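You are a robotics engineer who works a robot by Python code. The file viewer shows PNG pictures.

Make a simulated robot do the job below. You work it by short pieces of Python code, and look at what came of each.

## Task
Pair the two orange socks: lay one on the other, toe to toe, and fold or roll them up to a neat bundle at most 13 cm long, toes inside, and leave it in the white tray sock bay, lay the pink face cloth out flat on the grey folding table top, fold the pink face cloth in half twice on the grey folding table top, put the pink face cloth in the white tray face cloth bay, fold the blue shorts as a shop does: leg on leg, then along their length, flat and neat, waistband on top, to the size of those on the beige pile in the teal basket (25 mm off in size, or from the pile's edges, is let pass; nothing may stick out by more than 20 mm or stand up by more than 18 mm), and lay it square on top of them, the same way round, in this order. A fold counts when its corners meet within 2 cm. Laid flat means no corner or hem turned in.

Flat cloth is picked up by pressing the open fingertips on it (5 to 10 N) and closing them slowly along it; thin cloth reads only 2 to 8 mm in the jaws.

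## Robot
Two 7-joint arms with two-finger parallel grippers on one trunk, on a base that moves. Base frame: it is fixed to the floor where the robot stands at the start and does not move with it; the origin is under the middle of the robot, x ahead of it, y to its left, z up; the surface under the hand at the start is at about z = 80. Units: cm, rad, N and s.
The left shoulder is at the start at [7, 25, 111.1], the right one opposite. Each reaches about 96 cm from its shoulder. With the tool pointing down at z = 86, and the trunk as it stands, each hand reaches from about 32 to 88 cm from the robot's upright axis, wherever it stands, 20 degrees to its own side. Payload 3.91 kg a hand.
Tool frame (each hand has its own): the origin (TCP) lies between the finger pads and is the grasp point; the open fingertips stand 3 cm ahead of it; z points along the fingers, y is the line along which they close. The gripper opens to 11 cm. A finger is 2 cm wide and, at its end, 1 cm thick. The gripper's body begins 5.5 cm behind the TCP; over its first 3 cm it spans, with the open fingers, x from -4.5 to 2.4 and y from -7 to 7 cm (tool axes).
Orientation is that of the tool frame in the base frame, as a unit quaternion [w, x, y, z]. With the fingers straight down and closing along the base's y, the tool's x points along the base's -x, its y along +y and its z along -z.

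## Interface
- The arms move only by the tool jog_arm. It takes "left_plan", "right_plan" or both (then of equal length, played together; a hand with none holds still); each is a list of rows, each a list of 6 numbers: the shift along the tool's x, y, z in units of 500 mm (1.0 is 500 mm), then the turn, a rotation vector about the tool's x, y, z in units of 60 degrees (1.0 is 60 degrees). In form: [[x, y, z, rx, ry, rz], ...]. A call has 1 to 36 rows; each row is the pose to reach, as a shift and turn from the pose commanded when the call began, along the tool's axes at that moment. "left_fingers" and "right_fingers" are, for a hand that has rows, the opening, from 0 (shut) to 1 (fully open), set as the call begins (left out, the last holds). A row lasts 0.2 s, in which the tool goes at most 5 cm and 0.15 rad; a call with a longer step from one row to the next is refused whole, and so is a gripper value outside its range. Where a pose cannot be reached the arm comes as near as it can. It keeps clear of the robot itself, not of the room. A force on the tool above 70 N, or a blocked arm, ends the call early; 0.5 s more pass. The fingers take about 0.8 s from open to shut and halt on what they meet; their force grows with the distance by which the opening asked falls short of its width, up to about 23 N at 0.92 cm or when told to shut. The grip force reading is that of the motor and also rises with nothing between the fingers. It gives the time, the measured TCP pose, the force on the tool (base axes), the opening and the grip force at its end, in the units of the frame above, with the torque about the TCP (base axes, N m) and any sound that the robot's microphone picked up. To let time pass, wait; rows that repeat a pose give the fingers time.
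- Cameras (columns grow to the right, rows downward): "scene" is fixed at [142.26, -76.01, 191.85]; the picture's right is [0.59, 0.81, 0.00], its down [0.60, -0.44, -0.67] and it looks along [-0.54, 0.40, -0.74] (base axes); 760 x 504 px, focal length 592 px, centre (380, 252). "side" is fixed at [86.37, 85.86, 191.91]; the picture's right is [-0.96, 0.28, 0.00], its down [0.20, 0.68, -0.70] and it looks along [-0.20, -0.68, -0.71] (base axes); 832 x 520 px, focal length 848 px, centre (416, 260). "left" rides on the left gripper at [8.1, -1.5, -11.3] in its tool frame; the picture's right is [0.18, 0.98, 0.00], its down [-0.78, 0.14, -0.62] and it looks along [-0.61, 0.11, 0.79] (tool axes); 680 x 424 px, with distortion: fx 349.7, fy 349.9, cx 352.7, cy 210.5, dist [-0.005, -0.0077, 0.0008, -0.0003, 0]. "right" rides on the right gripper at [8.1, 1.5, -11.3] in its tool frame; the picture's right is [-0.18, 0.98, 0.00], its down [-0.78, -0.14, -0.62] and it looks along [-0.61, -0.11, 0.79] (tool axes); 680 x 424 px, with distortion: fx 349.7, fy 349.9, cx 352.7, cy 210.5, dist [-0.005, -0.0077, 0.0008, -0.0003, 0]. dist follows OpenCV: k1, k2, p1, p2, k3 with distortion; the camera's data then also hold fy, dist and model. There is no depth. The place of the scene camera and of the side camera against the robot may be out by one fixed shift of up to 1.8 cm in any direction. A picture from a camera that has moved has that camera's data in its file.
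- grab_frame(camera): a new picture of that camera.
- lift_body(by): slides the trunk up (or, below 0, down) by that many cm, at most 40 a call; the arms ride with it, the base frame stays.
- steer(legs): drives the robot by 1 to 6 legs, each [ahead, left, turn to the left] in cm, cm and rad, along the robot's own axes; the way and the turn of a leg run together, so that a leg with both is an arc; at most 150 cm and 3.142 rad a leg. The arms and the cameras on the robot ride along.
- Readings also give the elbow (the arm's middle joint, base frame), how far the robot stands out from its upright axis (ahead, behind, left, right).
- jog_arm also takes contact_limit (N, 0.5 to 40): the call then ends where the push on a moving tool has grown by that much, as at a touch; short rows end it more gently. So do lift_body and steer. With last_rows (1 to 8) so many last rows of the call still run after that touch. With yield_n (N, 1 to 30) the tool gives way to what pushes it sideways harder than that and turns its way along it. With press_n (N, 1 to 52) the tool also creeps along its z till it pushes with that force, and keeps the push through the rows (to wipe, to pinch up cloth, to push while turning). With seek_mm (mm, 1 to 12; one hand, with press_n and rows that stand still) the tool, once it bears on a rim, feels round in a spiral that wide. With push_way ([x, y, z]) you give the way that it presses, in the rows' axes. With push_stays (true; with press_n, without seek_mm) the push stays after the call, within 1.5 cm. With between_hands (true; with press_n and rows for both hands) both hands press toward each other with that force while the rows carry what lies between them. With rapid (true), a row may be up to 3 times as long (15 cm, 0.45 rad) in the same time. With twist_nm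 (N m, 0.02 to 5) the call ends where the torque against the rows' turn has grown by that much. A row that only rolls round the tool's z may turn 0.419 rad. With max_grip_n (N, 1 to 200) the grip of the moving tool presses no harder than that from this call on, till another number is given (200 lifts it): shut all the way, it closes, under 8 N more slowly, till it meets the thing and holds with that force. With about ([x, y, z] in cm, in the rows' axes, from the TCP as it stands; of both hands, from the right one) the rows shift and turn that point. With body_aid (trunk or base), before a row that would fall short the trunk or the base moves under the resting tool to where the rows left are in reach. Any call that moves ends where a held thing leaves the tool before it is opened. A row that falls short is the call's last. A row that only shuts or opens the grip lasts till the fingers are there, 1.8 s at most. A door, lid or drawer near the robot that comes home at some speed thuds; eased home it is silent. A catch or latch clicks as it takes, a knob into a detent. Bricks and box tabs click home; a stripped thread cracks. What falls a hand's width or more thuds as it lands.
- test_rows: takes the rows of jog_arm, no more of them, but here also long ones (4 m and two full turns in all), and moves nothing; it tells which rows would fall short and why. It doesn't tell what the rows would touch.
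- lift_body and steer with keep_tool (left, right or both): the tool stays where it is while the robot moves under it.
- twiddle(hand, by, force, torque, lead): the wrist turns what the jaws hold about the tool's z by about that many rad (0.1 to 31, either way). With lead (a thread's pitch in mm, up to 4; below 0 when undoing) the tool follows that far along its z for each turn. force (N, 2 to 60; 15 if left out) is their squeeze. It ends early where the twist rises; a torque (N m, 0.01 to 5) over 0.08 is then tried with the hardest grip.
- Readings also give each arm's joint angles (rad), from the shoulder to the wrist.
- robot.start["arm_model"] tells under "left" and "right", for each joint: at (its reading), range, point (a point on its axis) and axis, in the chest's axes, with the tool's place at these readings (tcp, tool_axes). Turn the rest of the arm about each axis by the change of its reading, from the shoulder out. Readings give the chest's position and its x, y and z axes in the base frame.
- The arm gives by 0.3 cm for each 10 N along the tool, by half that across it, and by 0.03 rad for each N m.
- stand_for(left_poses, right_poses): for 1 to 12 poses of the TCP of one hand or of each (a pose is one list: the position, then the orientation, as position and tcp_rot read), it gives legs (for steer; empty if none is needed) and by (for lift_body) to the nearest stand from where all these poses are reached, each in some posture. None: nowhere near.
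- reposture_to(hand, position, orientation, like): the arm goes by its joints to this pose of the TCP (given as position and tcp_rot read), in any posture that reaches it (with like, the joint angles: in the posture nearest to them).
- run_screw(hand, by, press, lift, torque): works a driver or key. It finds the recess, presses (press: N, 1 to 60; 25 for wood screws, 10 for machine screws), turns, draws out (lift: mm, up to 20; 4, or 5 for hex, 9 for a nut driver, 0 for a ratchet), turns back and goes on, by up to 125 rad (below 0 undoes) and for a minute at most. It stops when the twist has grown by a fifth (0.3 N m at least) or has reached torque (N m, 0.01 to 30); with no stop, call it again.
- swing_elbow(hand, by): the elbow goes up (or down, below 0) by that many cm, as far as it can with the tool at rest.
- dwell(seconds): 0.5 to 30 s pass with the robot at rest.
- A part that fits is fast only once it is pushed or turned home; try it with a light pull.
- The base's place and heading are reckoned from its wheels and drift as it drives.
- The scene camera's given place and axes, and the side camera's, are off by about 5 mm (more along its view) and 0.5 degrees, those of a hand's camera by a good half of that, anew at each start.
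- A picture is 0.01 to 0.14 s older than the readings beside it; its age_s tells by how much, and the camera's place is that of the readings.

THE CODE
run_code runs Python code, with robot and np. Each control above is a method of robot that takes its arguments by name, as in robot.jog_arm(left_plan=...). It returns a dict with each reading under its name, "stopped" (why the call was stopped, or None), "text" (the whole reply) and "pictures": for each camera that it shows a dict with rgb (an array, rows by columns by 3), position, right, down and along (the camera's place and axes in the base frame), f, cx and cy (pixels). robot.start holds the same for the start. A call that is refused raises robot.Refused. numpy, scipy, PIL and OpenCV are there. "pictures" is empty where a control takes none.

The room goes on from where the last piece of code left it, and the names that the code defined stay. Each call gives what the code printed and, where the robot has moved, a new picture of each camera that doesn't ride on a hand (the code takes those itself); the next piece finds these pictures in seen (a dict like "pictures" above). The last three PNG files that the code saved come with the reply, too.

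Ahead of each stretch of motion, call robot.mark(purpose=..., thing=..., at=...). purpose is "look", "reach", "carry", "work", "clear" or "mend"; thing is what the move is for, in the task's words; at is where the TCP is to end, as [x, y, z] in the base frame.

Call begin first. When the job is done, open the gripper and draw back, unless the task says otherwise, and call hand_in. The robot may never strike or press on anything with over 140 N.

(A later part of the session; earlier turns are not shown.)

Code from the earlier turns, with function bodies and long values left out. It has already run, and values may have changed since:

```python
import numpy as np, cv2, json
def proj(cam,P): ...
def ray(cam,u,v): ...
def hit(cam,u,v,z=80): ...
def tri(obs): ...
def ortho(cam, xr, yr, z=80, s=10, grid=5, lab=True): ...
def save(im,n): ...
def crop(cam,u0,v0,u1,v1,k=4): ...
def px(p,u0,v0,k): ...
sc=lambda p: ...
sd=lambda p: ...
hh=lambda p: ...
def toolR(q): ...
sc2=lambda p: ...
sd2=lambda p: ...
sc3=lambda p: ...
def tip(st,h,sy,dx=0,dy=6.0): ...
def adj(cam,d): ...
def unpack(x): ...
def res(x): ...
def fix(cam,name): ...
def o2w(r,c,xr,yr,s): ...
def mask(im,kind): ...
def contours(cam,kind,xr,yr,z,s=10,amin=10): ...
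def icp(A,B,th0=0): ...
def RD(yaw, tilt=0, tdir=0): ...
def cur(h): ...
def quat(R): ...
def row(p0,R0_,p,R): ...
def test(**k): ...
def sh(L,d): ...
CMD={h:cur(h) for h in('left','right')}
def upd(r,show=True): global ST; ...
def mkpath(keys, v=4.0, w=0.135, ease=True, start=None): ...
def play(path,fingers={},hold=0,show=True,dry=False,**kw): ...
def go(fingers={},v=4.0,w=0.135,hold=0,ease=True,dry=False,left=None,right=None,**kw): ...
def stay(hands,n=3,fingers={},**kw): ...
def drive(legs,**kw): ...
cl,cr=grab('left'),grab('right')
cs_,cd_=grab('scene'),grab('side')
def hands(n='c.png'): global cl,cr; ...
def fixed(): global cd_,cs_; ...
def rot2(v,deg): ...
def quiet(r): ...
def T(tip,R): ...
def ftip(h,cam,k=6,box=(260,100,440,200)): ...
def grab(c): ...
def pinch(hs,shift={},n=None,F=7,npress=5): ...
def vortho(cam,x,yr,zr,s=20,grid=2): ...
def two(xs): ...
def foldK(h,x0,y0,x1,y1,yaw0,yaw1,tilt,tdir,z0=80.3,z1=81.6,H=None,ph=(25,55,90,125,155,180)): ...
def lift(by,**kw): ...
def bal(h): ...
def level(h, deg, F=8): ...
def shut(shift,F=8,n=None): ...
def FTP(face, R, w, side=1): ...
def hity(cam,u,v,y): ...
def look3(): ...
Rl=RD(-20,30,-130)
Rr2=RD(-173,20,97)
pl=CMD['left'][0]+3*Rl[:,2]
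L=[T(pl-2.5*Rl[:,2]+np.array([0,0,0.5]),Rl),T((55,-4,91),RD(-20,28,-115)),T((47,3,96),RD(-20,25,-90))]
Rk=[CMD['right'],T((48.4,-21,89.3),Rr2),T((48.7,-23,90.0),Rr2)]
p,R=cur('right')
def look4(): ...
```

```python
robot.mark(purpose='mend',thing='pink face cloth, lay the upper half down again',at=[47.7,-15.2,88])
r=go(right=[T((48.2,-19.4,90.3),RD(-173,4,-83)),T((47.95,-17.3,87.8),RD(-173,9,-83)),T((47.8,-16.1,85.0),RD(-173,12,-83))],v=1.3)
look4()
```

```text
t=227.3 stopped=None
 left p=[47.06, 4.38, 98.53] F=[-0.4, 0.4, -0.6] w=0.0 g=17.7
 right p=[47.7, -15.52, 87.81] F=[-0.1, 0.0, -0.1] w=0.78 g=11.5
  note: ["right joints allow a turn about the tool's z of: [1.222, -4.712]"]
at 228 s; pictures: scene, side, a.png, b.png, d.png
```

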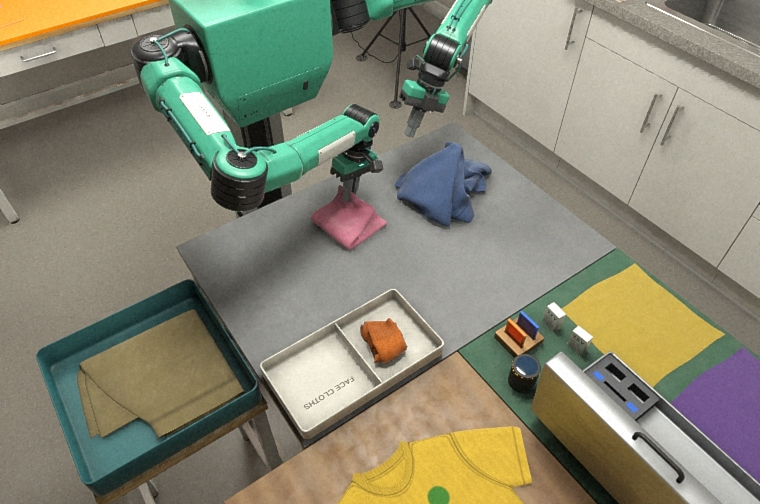

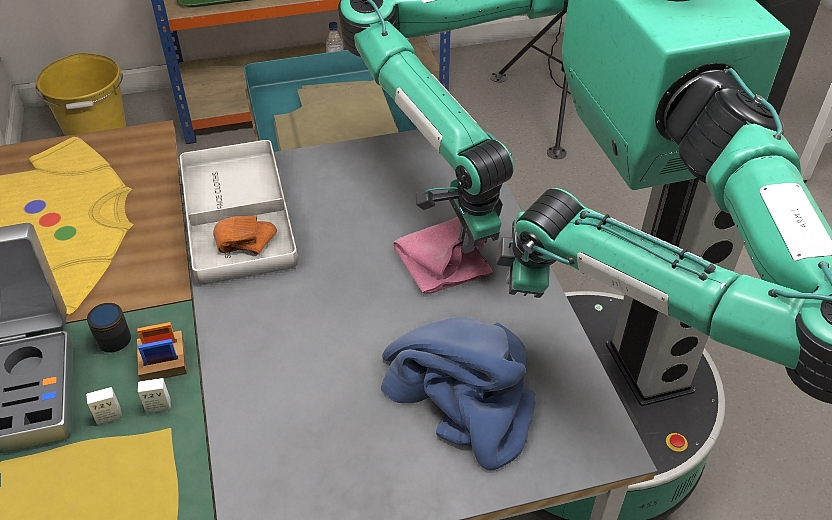

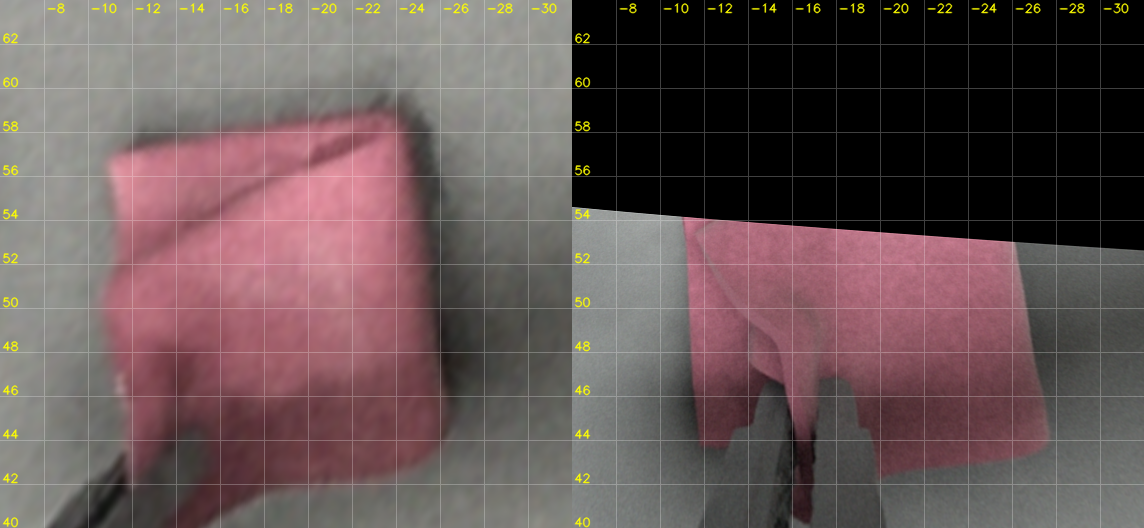

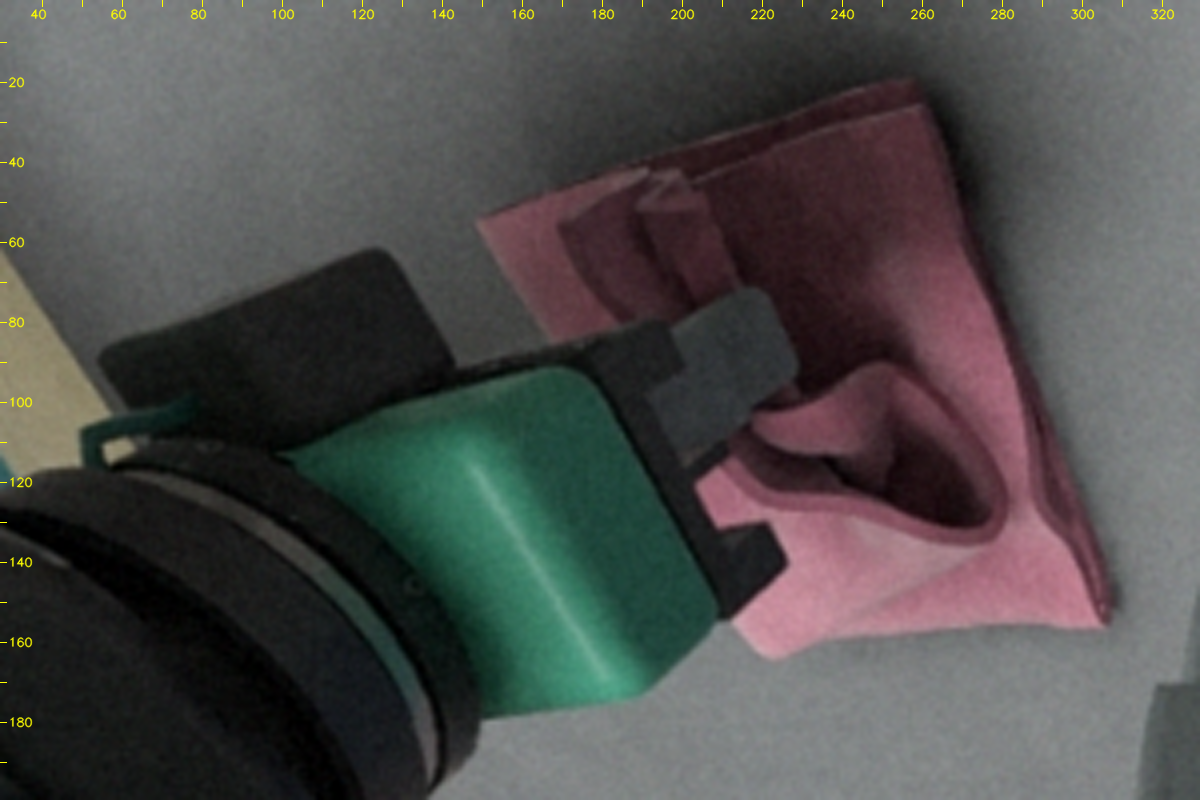

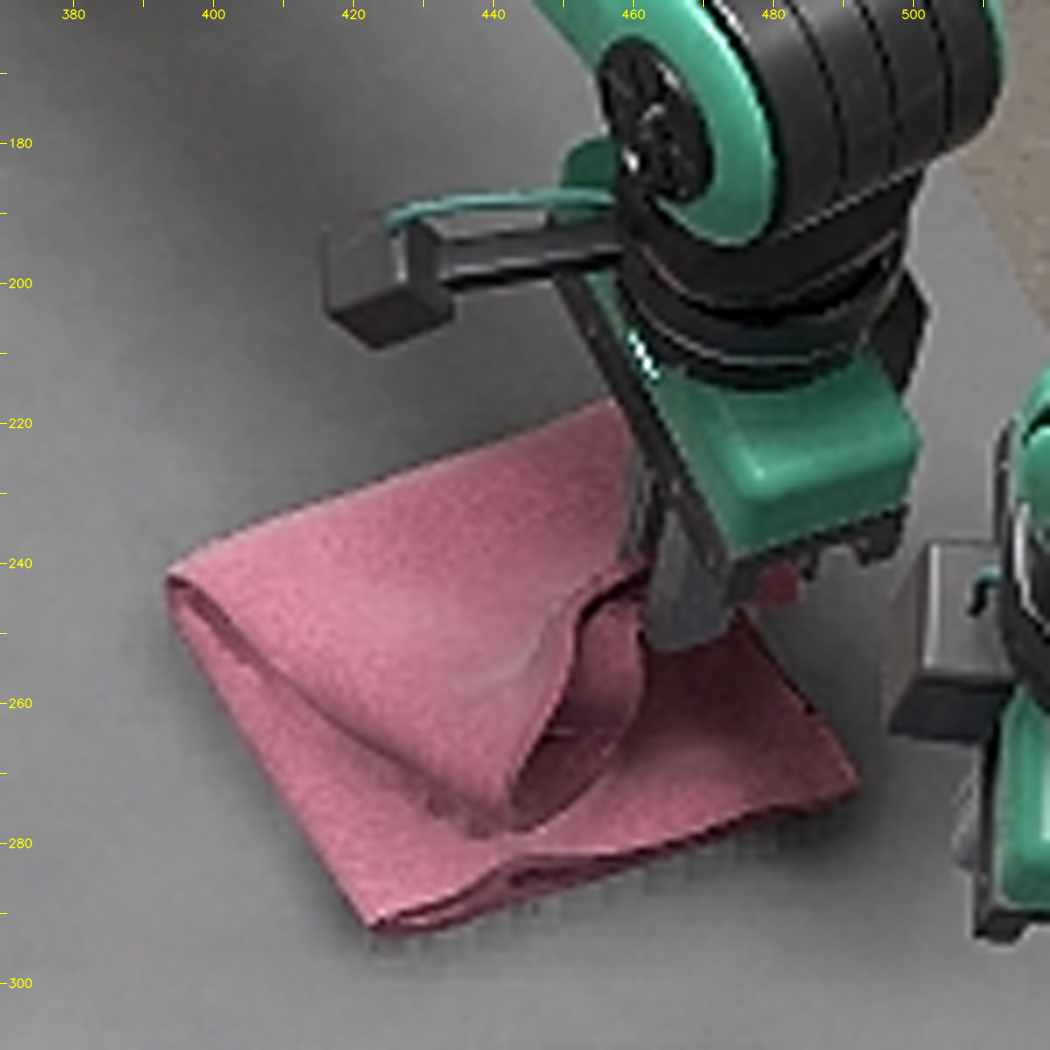

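```python
p,R=cur('right'); tp=p+3*R[:,2]; oe=tp-R[:,1]*1.39
print(oe, proj(cd_,np.array([oe-R[:,0],oe+R[:,0]])))
Rq=RD(-173,2.6,97); oe0=np.array([48.14,-15.36,81.8])-Rq[:,1]*1.0
print(oe0, proj(cd_,np.array([oe0-Rq[:,0],oe0+Rq[:,0]])))
print(cr['position'])
save(ortho(cr,(41,56),(-29,-8),z=80.7,s=45,grid=1),'a.png')
save(crop(cd_,440,225,500,285,14),'d.png')
```

```text
[ 47.60549608 -14.79406031  84.58568913] [[474.12270824 250.9517662 ]
 [463.96831126 254.06352704]]
[ 48.01825611 -14.36847561  81.84536299] [[471.9370871  263.86829286]
 [461.86880219 266.96887273]]
[ 55.37335257 -13.88696189  99.35608133]
at 228 s; pictures: a.png, d.png
```

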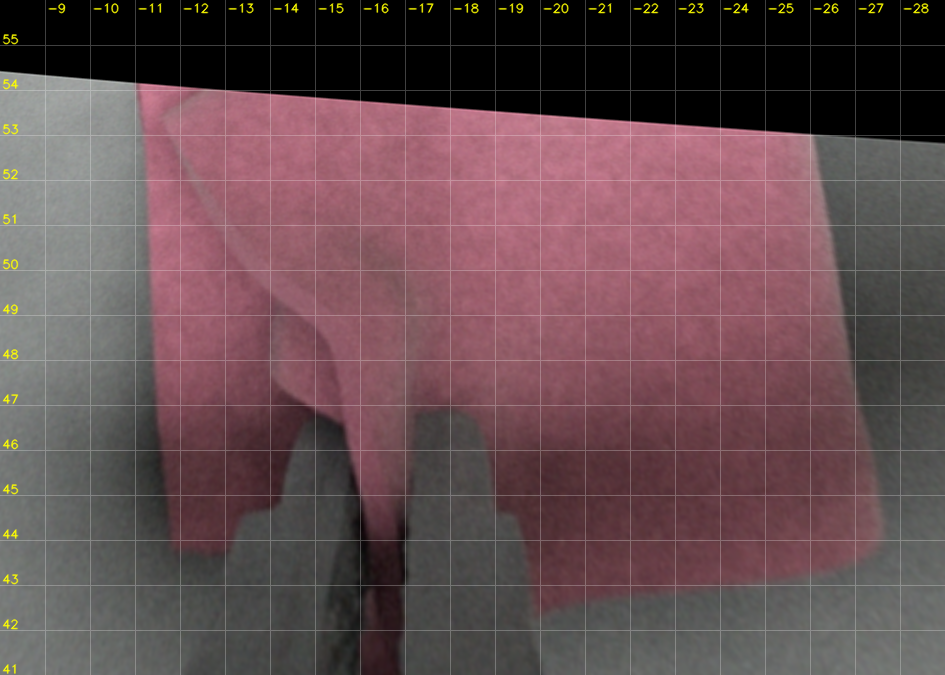

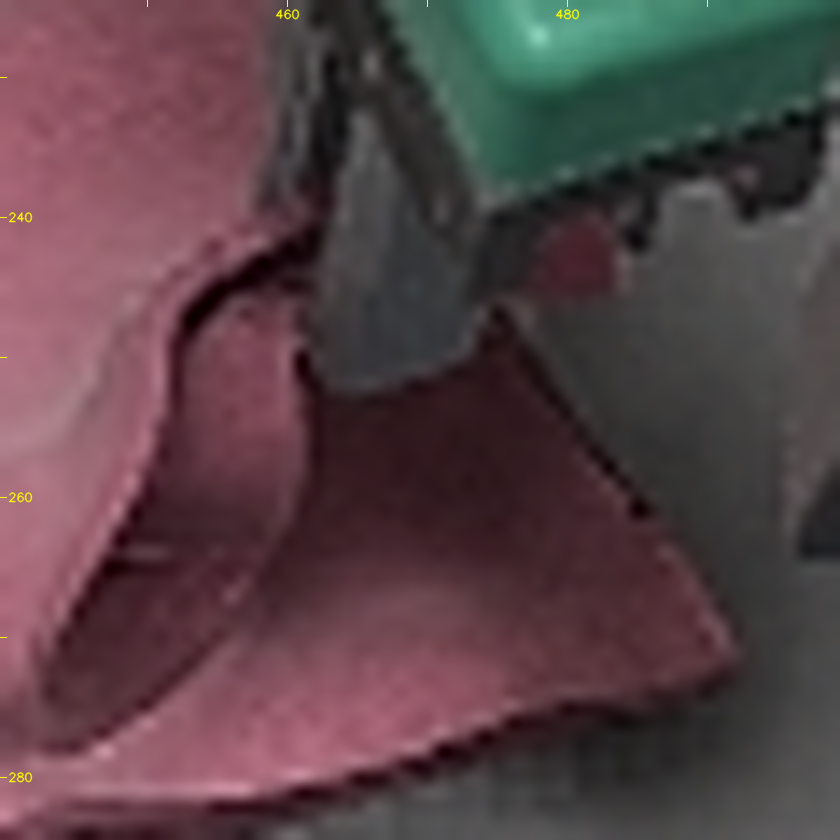

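```python
r=go(right=[T((48.5,-14.9,85.4),RD(-175,14,-85)),T((48.6,-14.3,84.2),RD(-175,16,-85))],v=0.6)
look4()
save(ortho(cr,(41,58),(-29,-8),z=80.7,s=45,grid=1),'a.png')
```

```text
t=229.2 stopped=None
 left p=[47.06, 4.38, 98.54] F=[-0.4, 0.4, -0.6] w=0.0 g=17.2
 right p=[48.54, -13.52, 87.02] F=[0.1, 0.0, -0.3] w=0.78 g=11.4
  note: ["right joints allow a turn about the tool's z of: [1.222, -4.712]"]
at 229 s; pictures: scene, side, b.png, d.png, a.png
```

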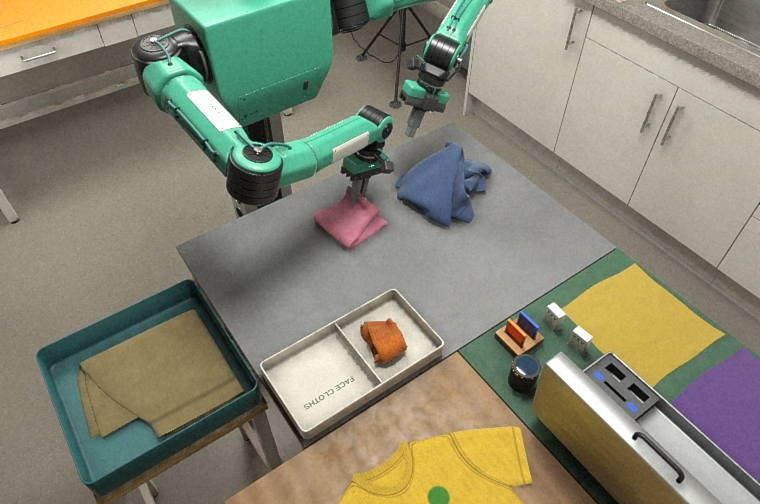

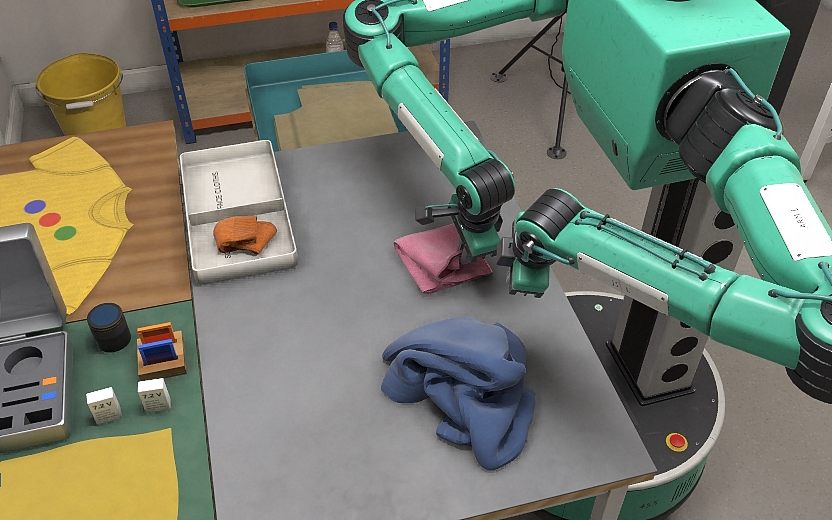

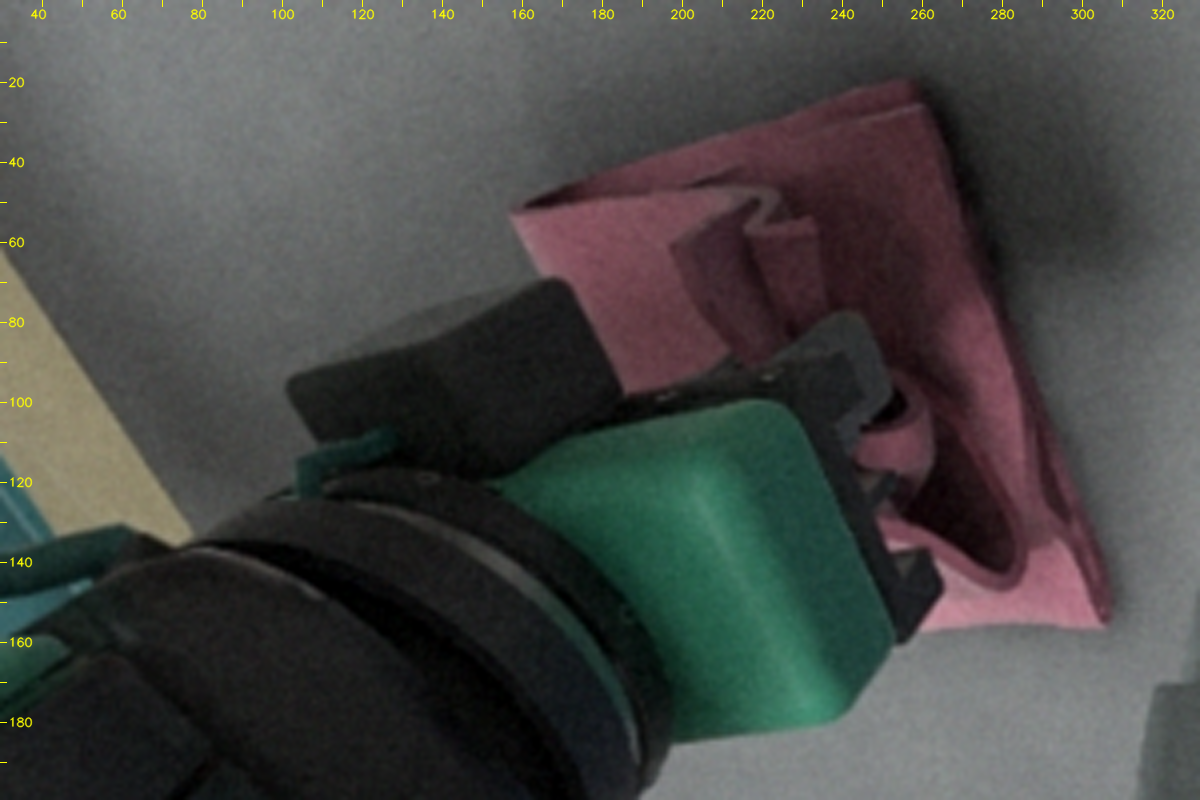

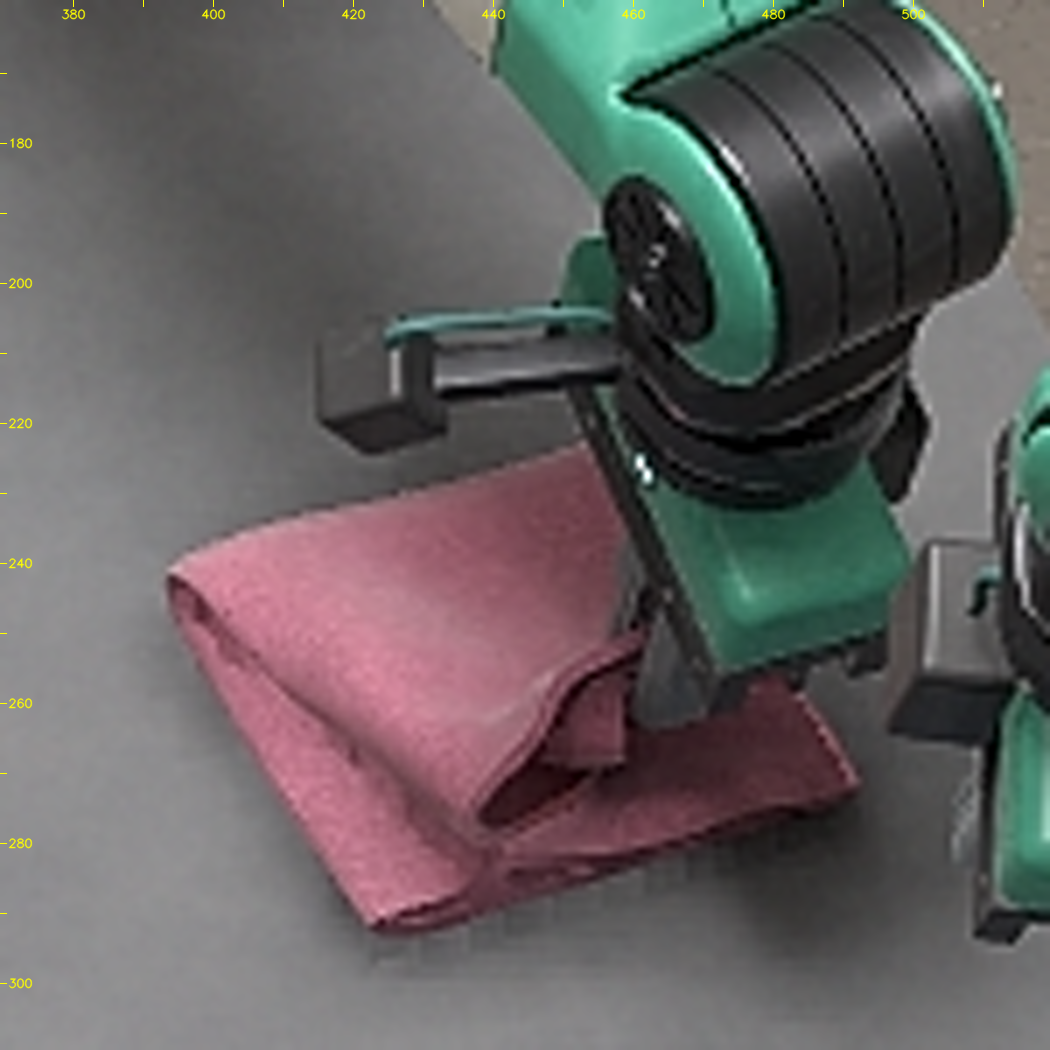

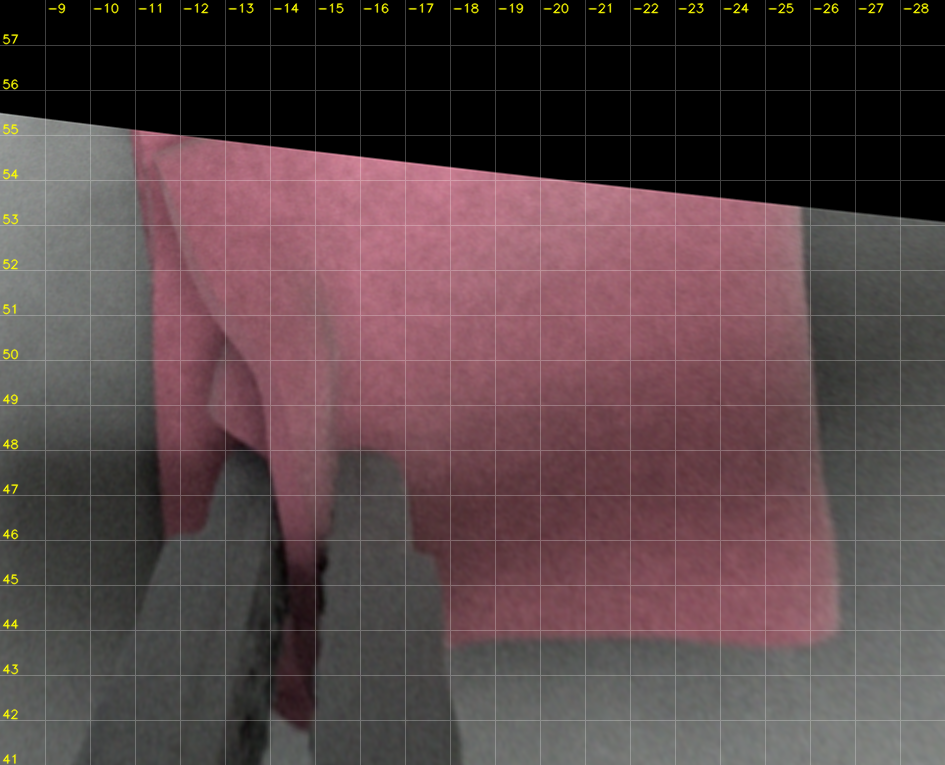

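```python
Re=RD(-175,6,-85)
r=go(right=[T((48.6,-14.05,82.3),Re)],v=0.7)
k=FTP((48.65,-14.35,82.2),Re,5.0,side=1)
p0=CMD['right'][0]
r=play({'right':[(p0+(k[0]-p0)*f,Re) for f in (0.8,1,1)]},fingers={'right':5.0},max_grip_n=200)
look4()
save(ortho(cr,(41,58),(-29,-8),z=80.9,s=45,grid=1),'a.png')
```

```text
t=230.5 stopped=None
 left p=[47.05, 4.37, 98.54] F=[-0.3, 0.5, -0.4] w=0.0 g=17.7
 right p=[48.51, -13.8, 85.18] F=[-0.1, -0.2, 1.2] w=0.75 g=11.2
  note: ["right joints allow a turn about the tool's z of: [1.396, -4.712]"]
t=231.4 stopped=None
 left p=[47.05, 4.34, 98.55] F=[-0.3, 0.3, -0.6] w=0.0 g=16.9
 right p=[48.36, -11.66, 84.8] F=[-0.2, 0.0, 0.4] w=5.05 g=0.0
  note: ["right joints allow a turn about the tool's z of: [1.222, -4.712]"]
at 231 s; pictures: scene, side, b.png, d.png, a.png
```

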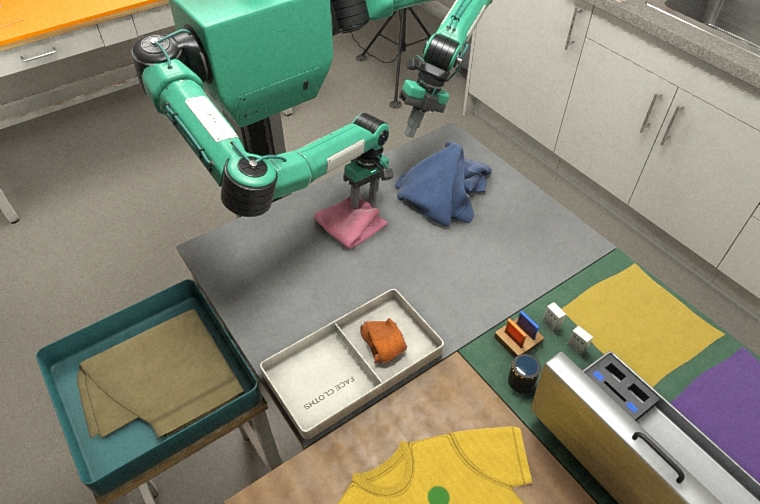

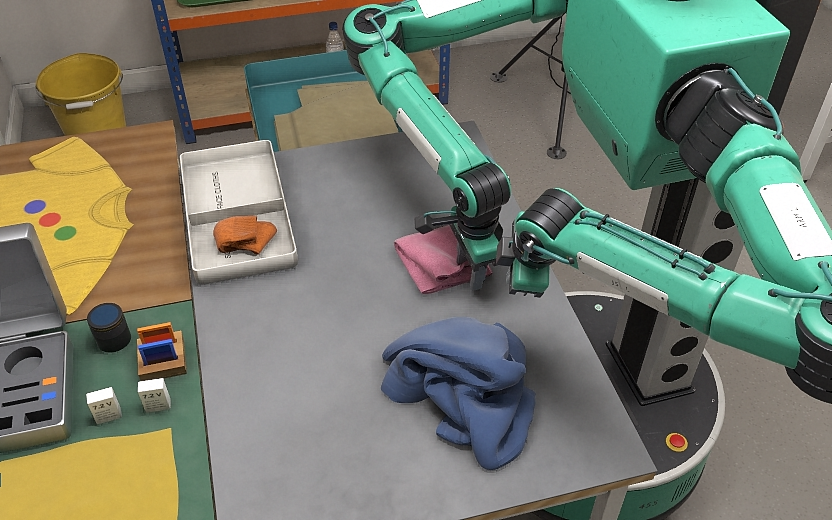

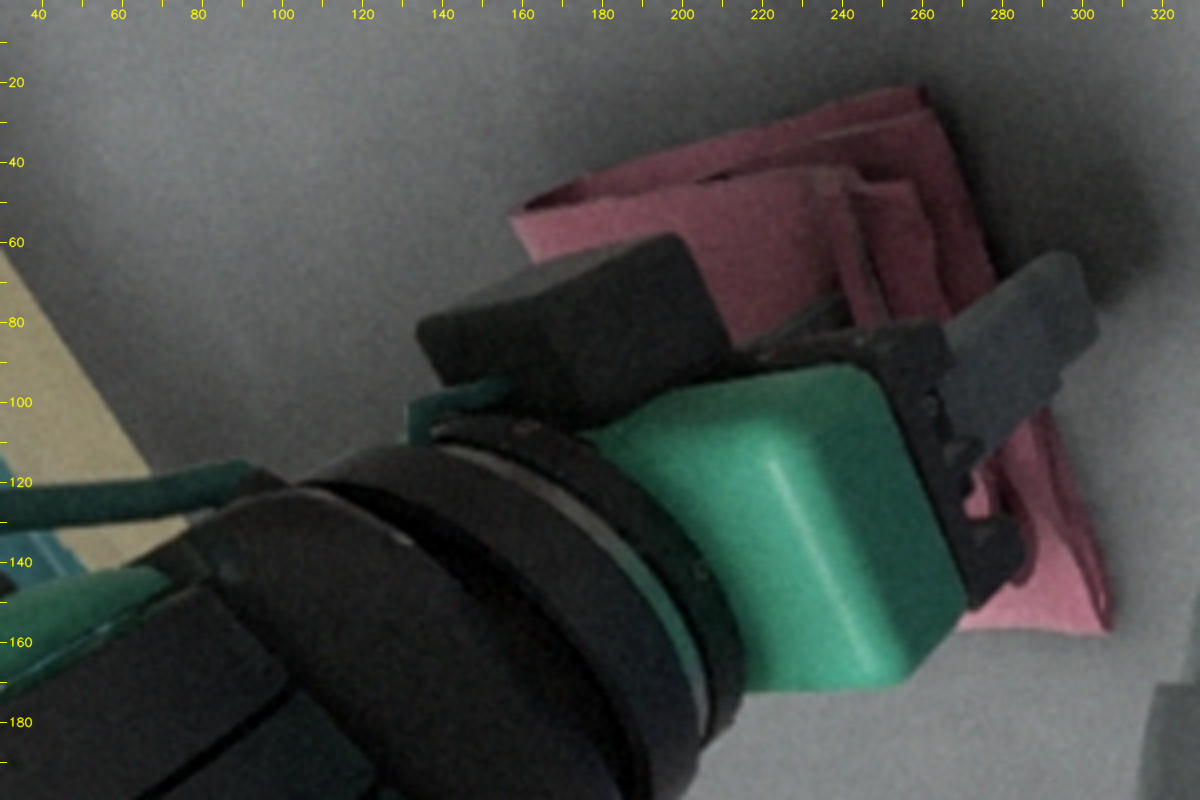

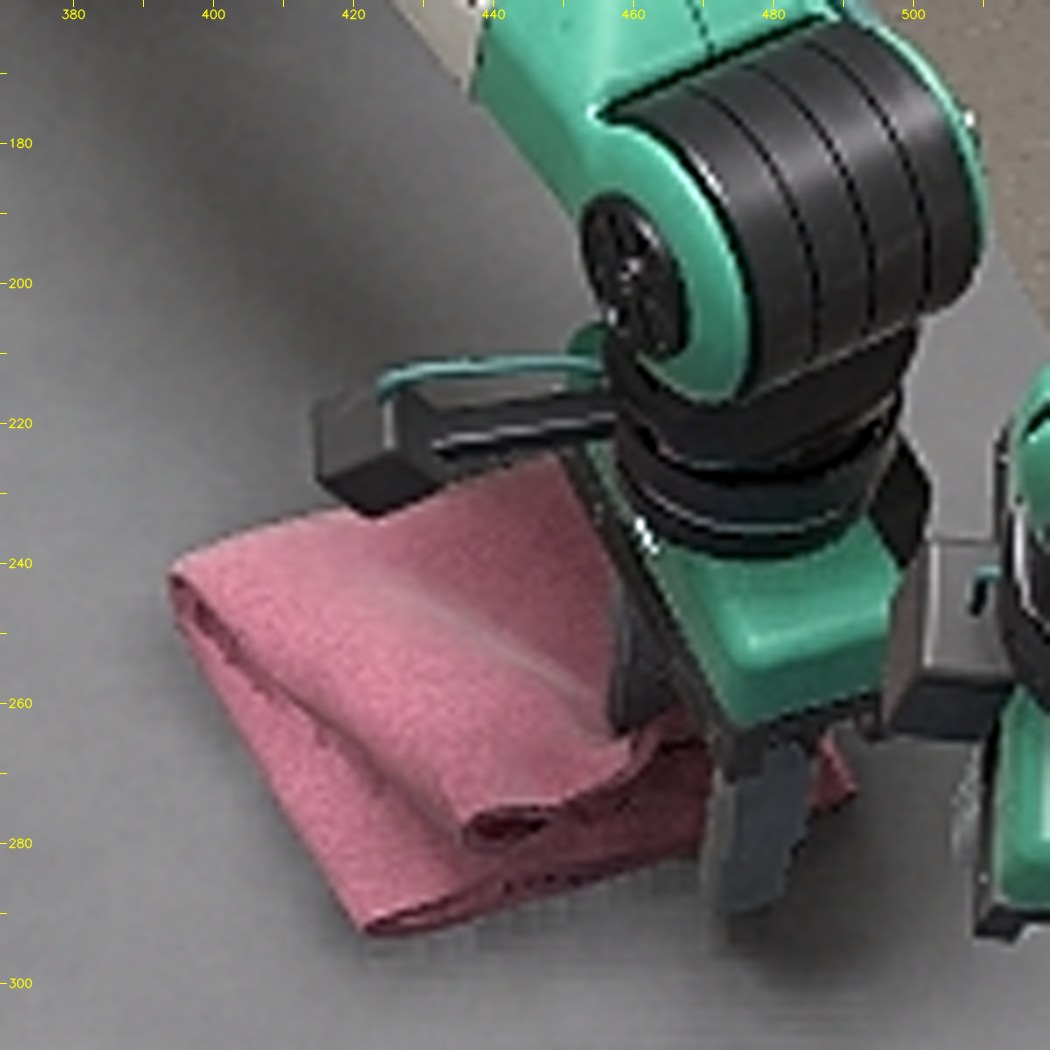

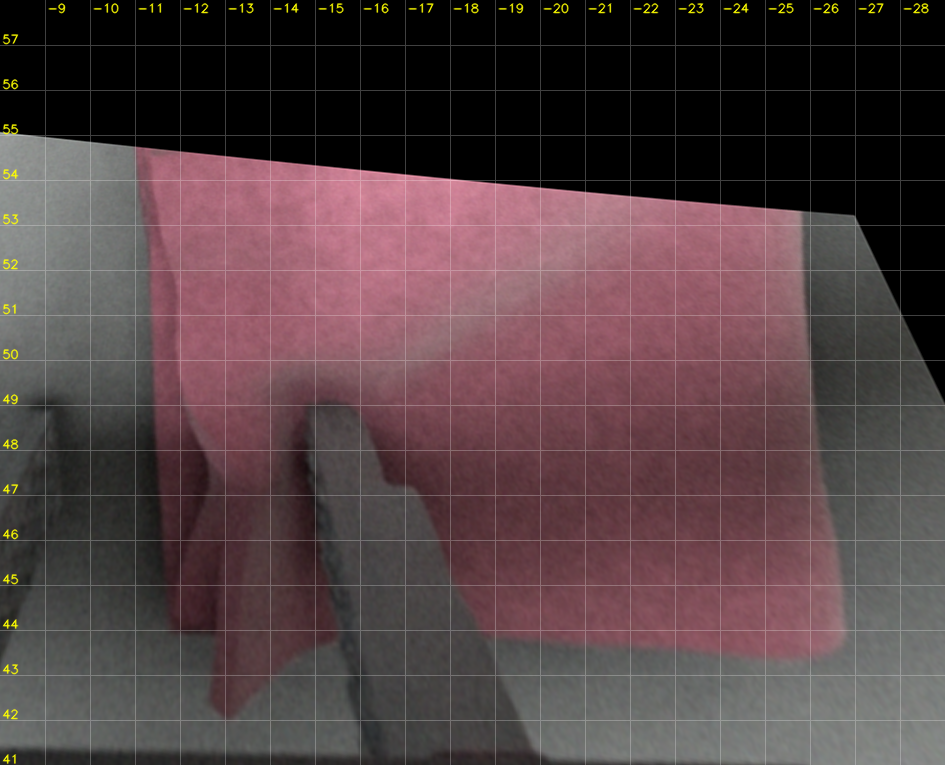

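```python
robot.mark(purpose='clear',thing='pink face cloth',at=[55,-14,91])
k1=FTP((48.2,-12.5,81.85),Re,3.0,side=1); k2=FTP((48.0,-10.0,82.0),Re,3.0,side=1)
r=go(right=[k1,k2,T((49,-8.5,86),RD(-175)),T((53,-13,90),RD(-175,10,97))],fingers={'right':3.0},v=1.5)
look4()
save(ortho(cr,(41,61),(-29,-8),z=80.9,s=40,grid=1),'a.png')
```

```text
t=234.2 stopped=None
 left p=[47.06, 4.38, 98.53] F=[-0.6, 0.5, -0.2] w=0.0 g=17.5
 right p=[53.01, -13.57, 92.78] F=[0.1, 0.4, -0.2] w=3.05 g=0.2
  note: ["right joints allow a turn about the tool's z of: [1.396, -4.538]"]
at 234 s; pictures: scene, side, b.png, d.png, a.png
```

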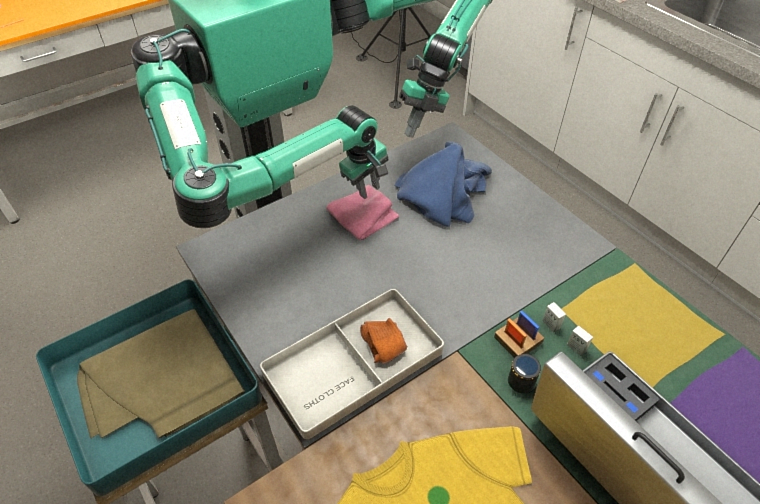

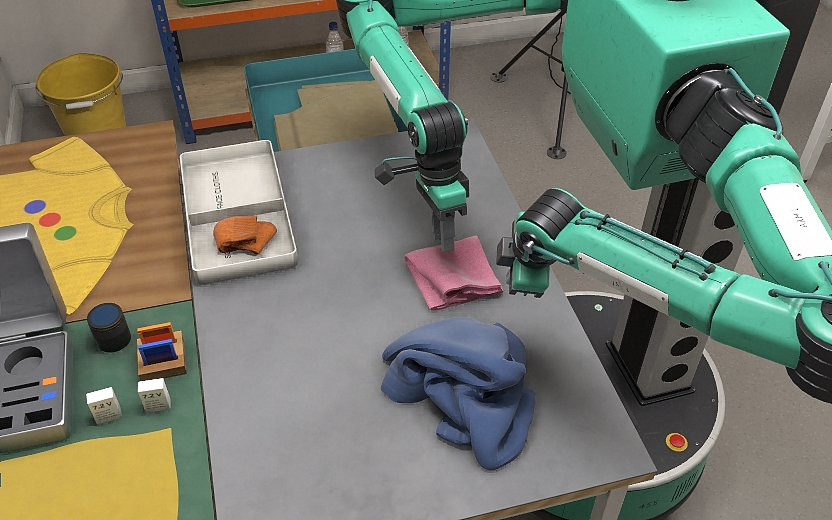

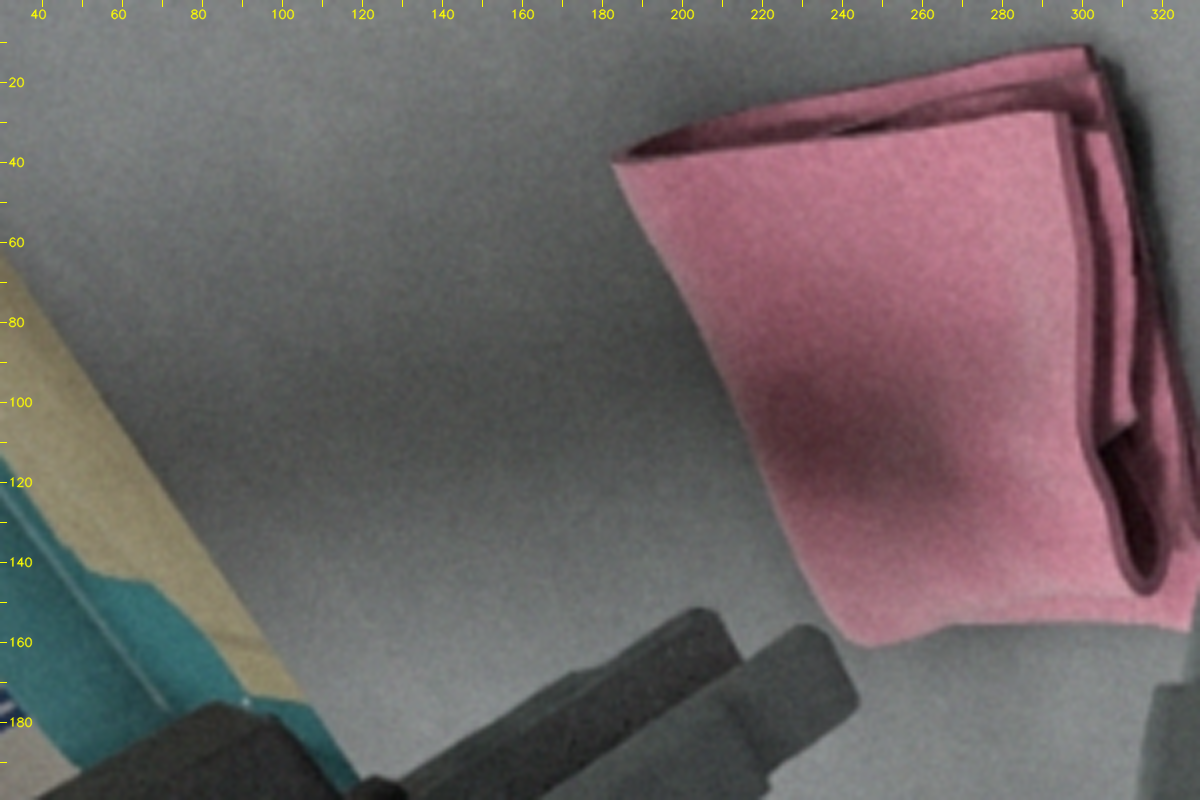

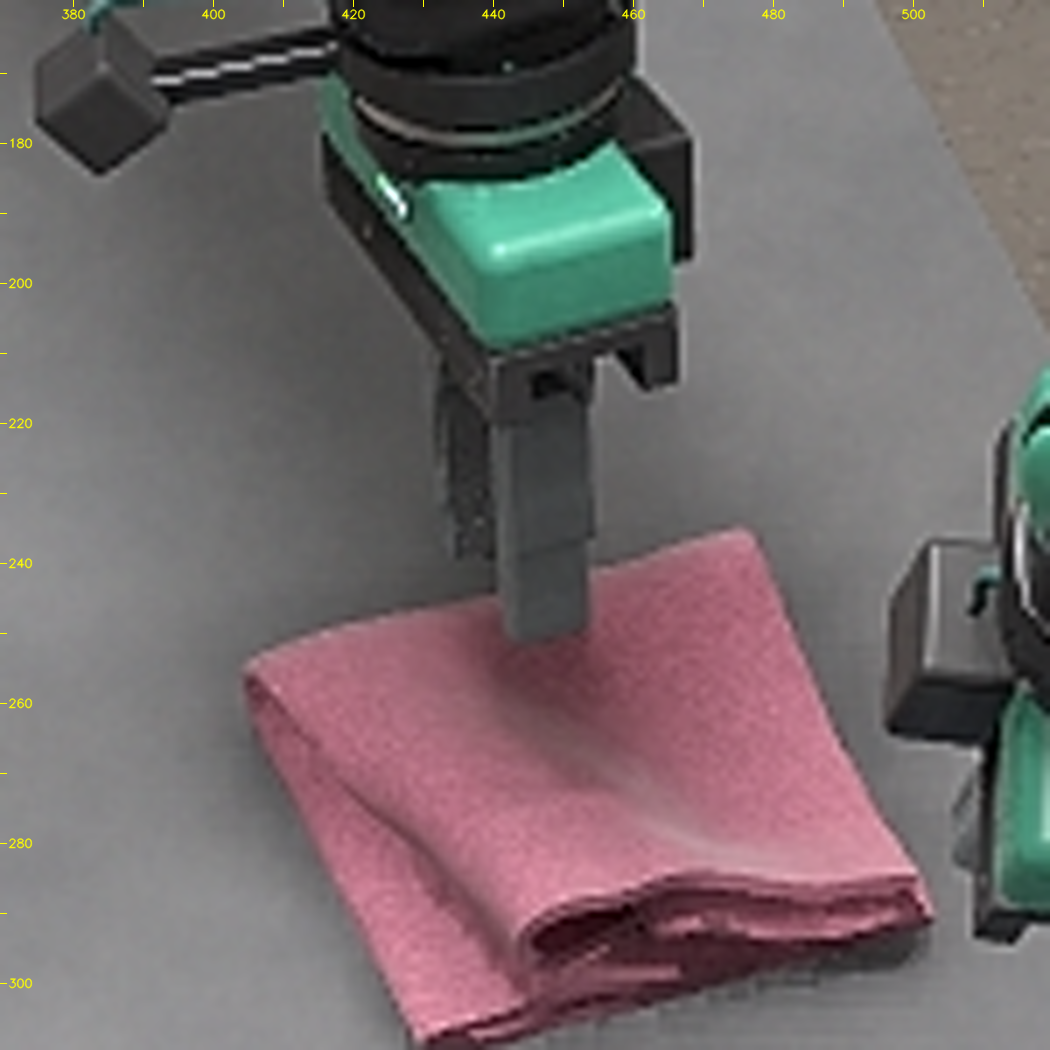

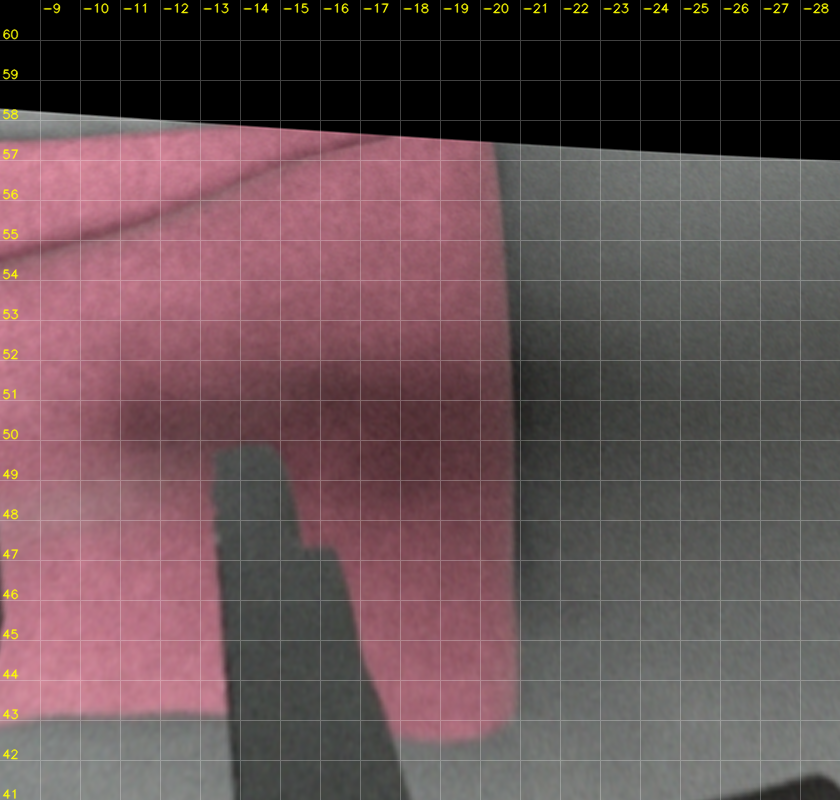

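```python
save(ortho(cr,(40,60),(-23,-2),z=81.0,s=40,grid=1),'a.png')
save(np.hstack([ortho(cs_,(40,62),(-23,-2),z=81,s=28,grid=2),ortho(cd_,(40,62),(-23,-2),z=81,s=28,grid=2)]),'b.png')
save(crop(cl,270,0,350,170,7),'d.png')
```

```text
at 234 s; pictures: a.png, b.png, d.png
```

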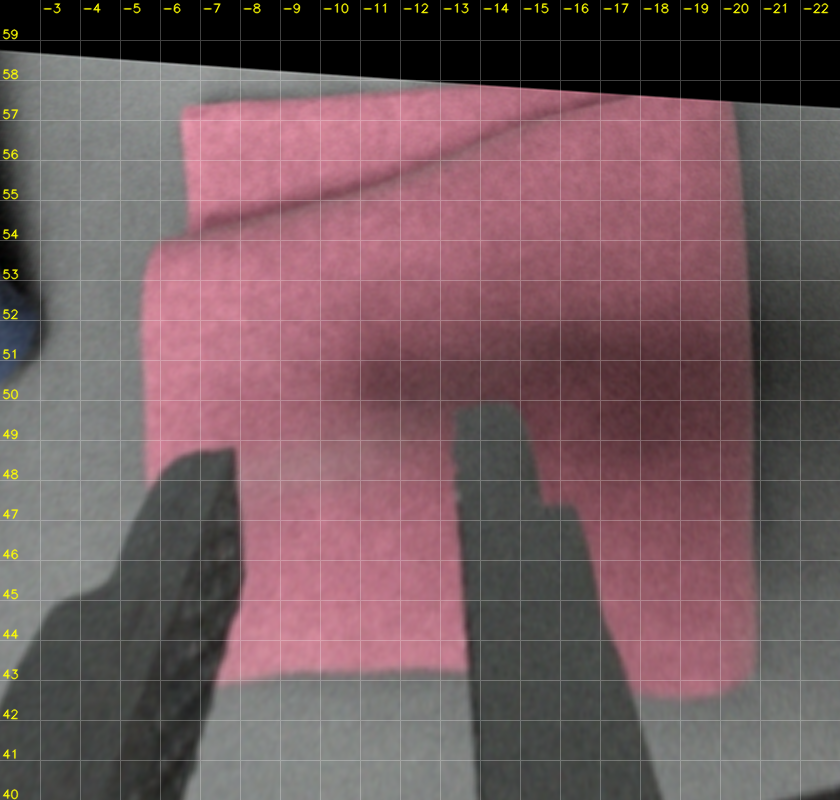

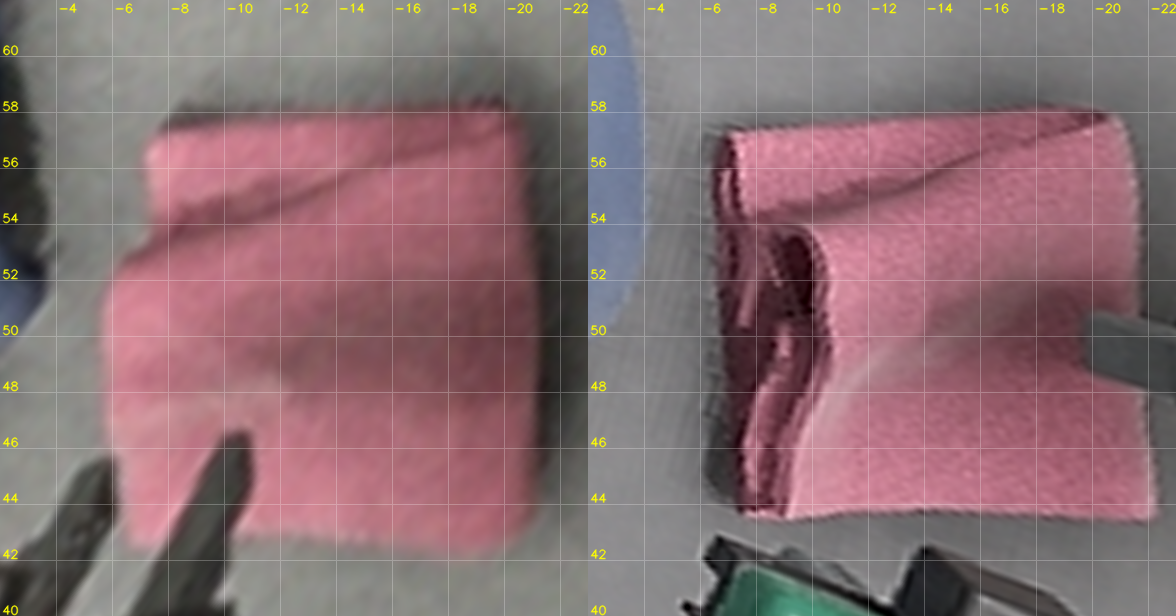

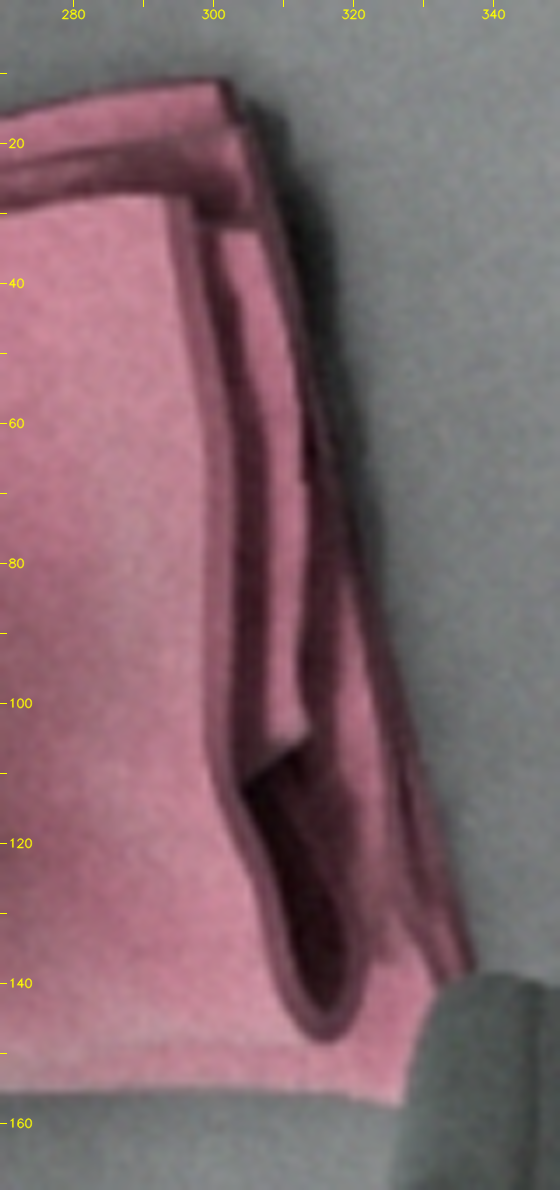

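```python
save(crop(cd_,420,270,510,315,12),'d.png')
save(crop(cs_,350,185,405,245,14),'b.png')
def inv_ortho(cam,x,y,z): return proj(cam,np.array([x,y,z]))
ur=inv_ortho(cr,53.9,-6.0,81); print(ur)
print('wall',tri([(cl,316,147),(cd_,444,293),(cr,*ur)]))
ur=inv_ortho(cr,51,-5.55,81)
print('roof',tri([(cl,300,112),(cd_,462,285),(cr,*ur)]))
for y in (-6.8,-7.2,-7.6):
    print(y,[hity(cl,u,v,y).round(1) for u,v in [(316,147),(320,135),(310,135),(301,112),(312,104),(333,135)]])
for yaw,ti,td in [(-60,33,-60),(-75,33,-75),(-75,38,-75)]:
    print(test(left=[T((52.5,-8,82),RD(yaw,ti,td))])['text'])
```

```text
[266.70804181  76.02503615]
wall (array([54.38094304, -7.54759475, 83.53580238]), [0.56, 0.13, 0.5])
roof (array([51.21596833, -7.69941631, 84.03211767]), [1.18, 0.31, 1.33])
-6.8 [array([53.1, -6.8, 84.9]), array([52.4, -6.8, 83.8]), array([51.7, -6.8, 85.3]), array([49.4, -6.8, 85.7]), array([49.4, -6.8, 83.9]), array([53.5, -6.8, 81.7])]
-7.2 [array([53.4, -7.2, 84.3]), array([52.7, -7.2, 83.3]), array([52. , -7.2, 84.8]), array([49.6, -7.2, 85.1]), array([49.7, -7.2, 83.3]), array([53.8, -7.2, 81.1])]
-7.6 [array([53.7, -7.6, 83.8]), array([53. , -7.6, 82.7]), array([52.2, -7.6, 84.2]), array([49.9, -7.6, 84.6]), array([49.9, -7.6, 82.7]), array([54.2, -7.6, 80.5])]
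every row is in reach
every row is in reach
every row is in reach
every row is in reach
every row is in reach
every row is in reach
at 234 s; pictures: scene, side, d.png, b.png
```

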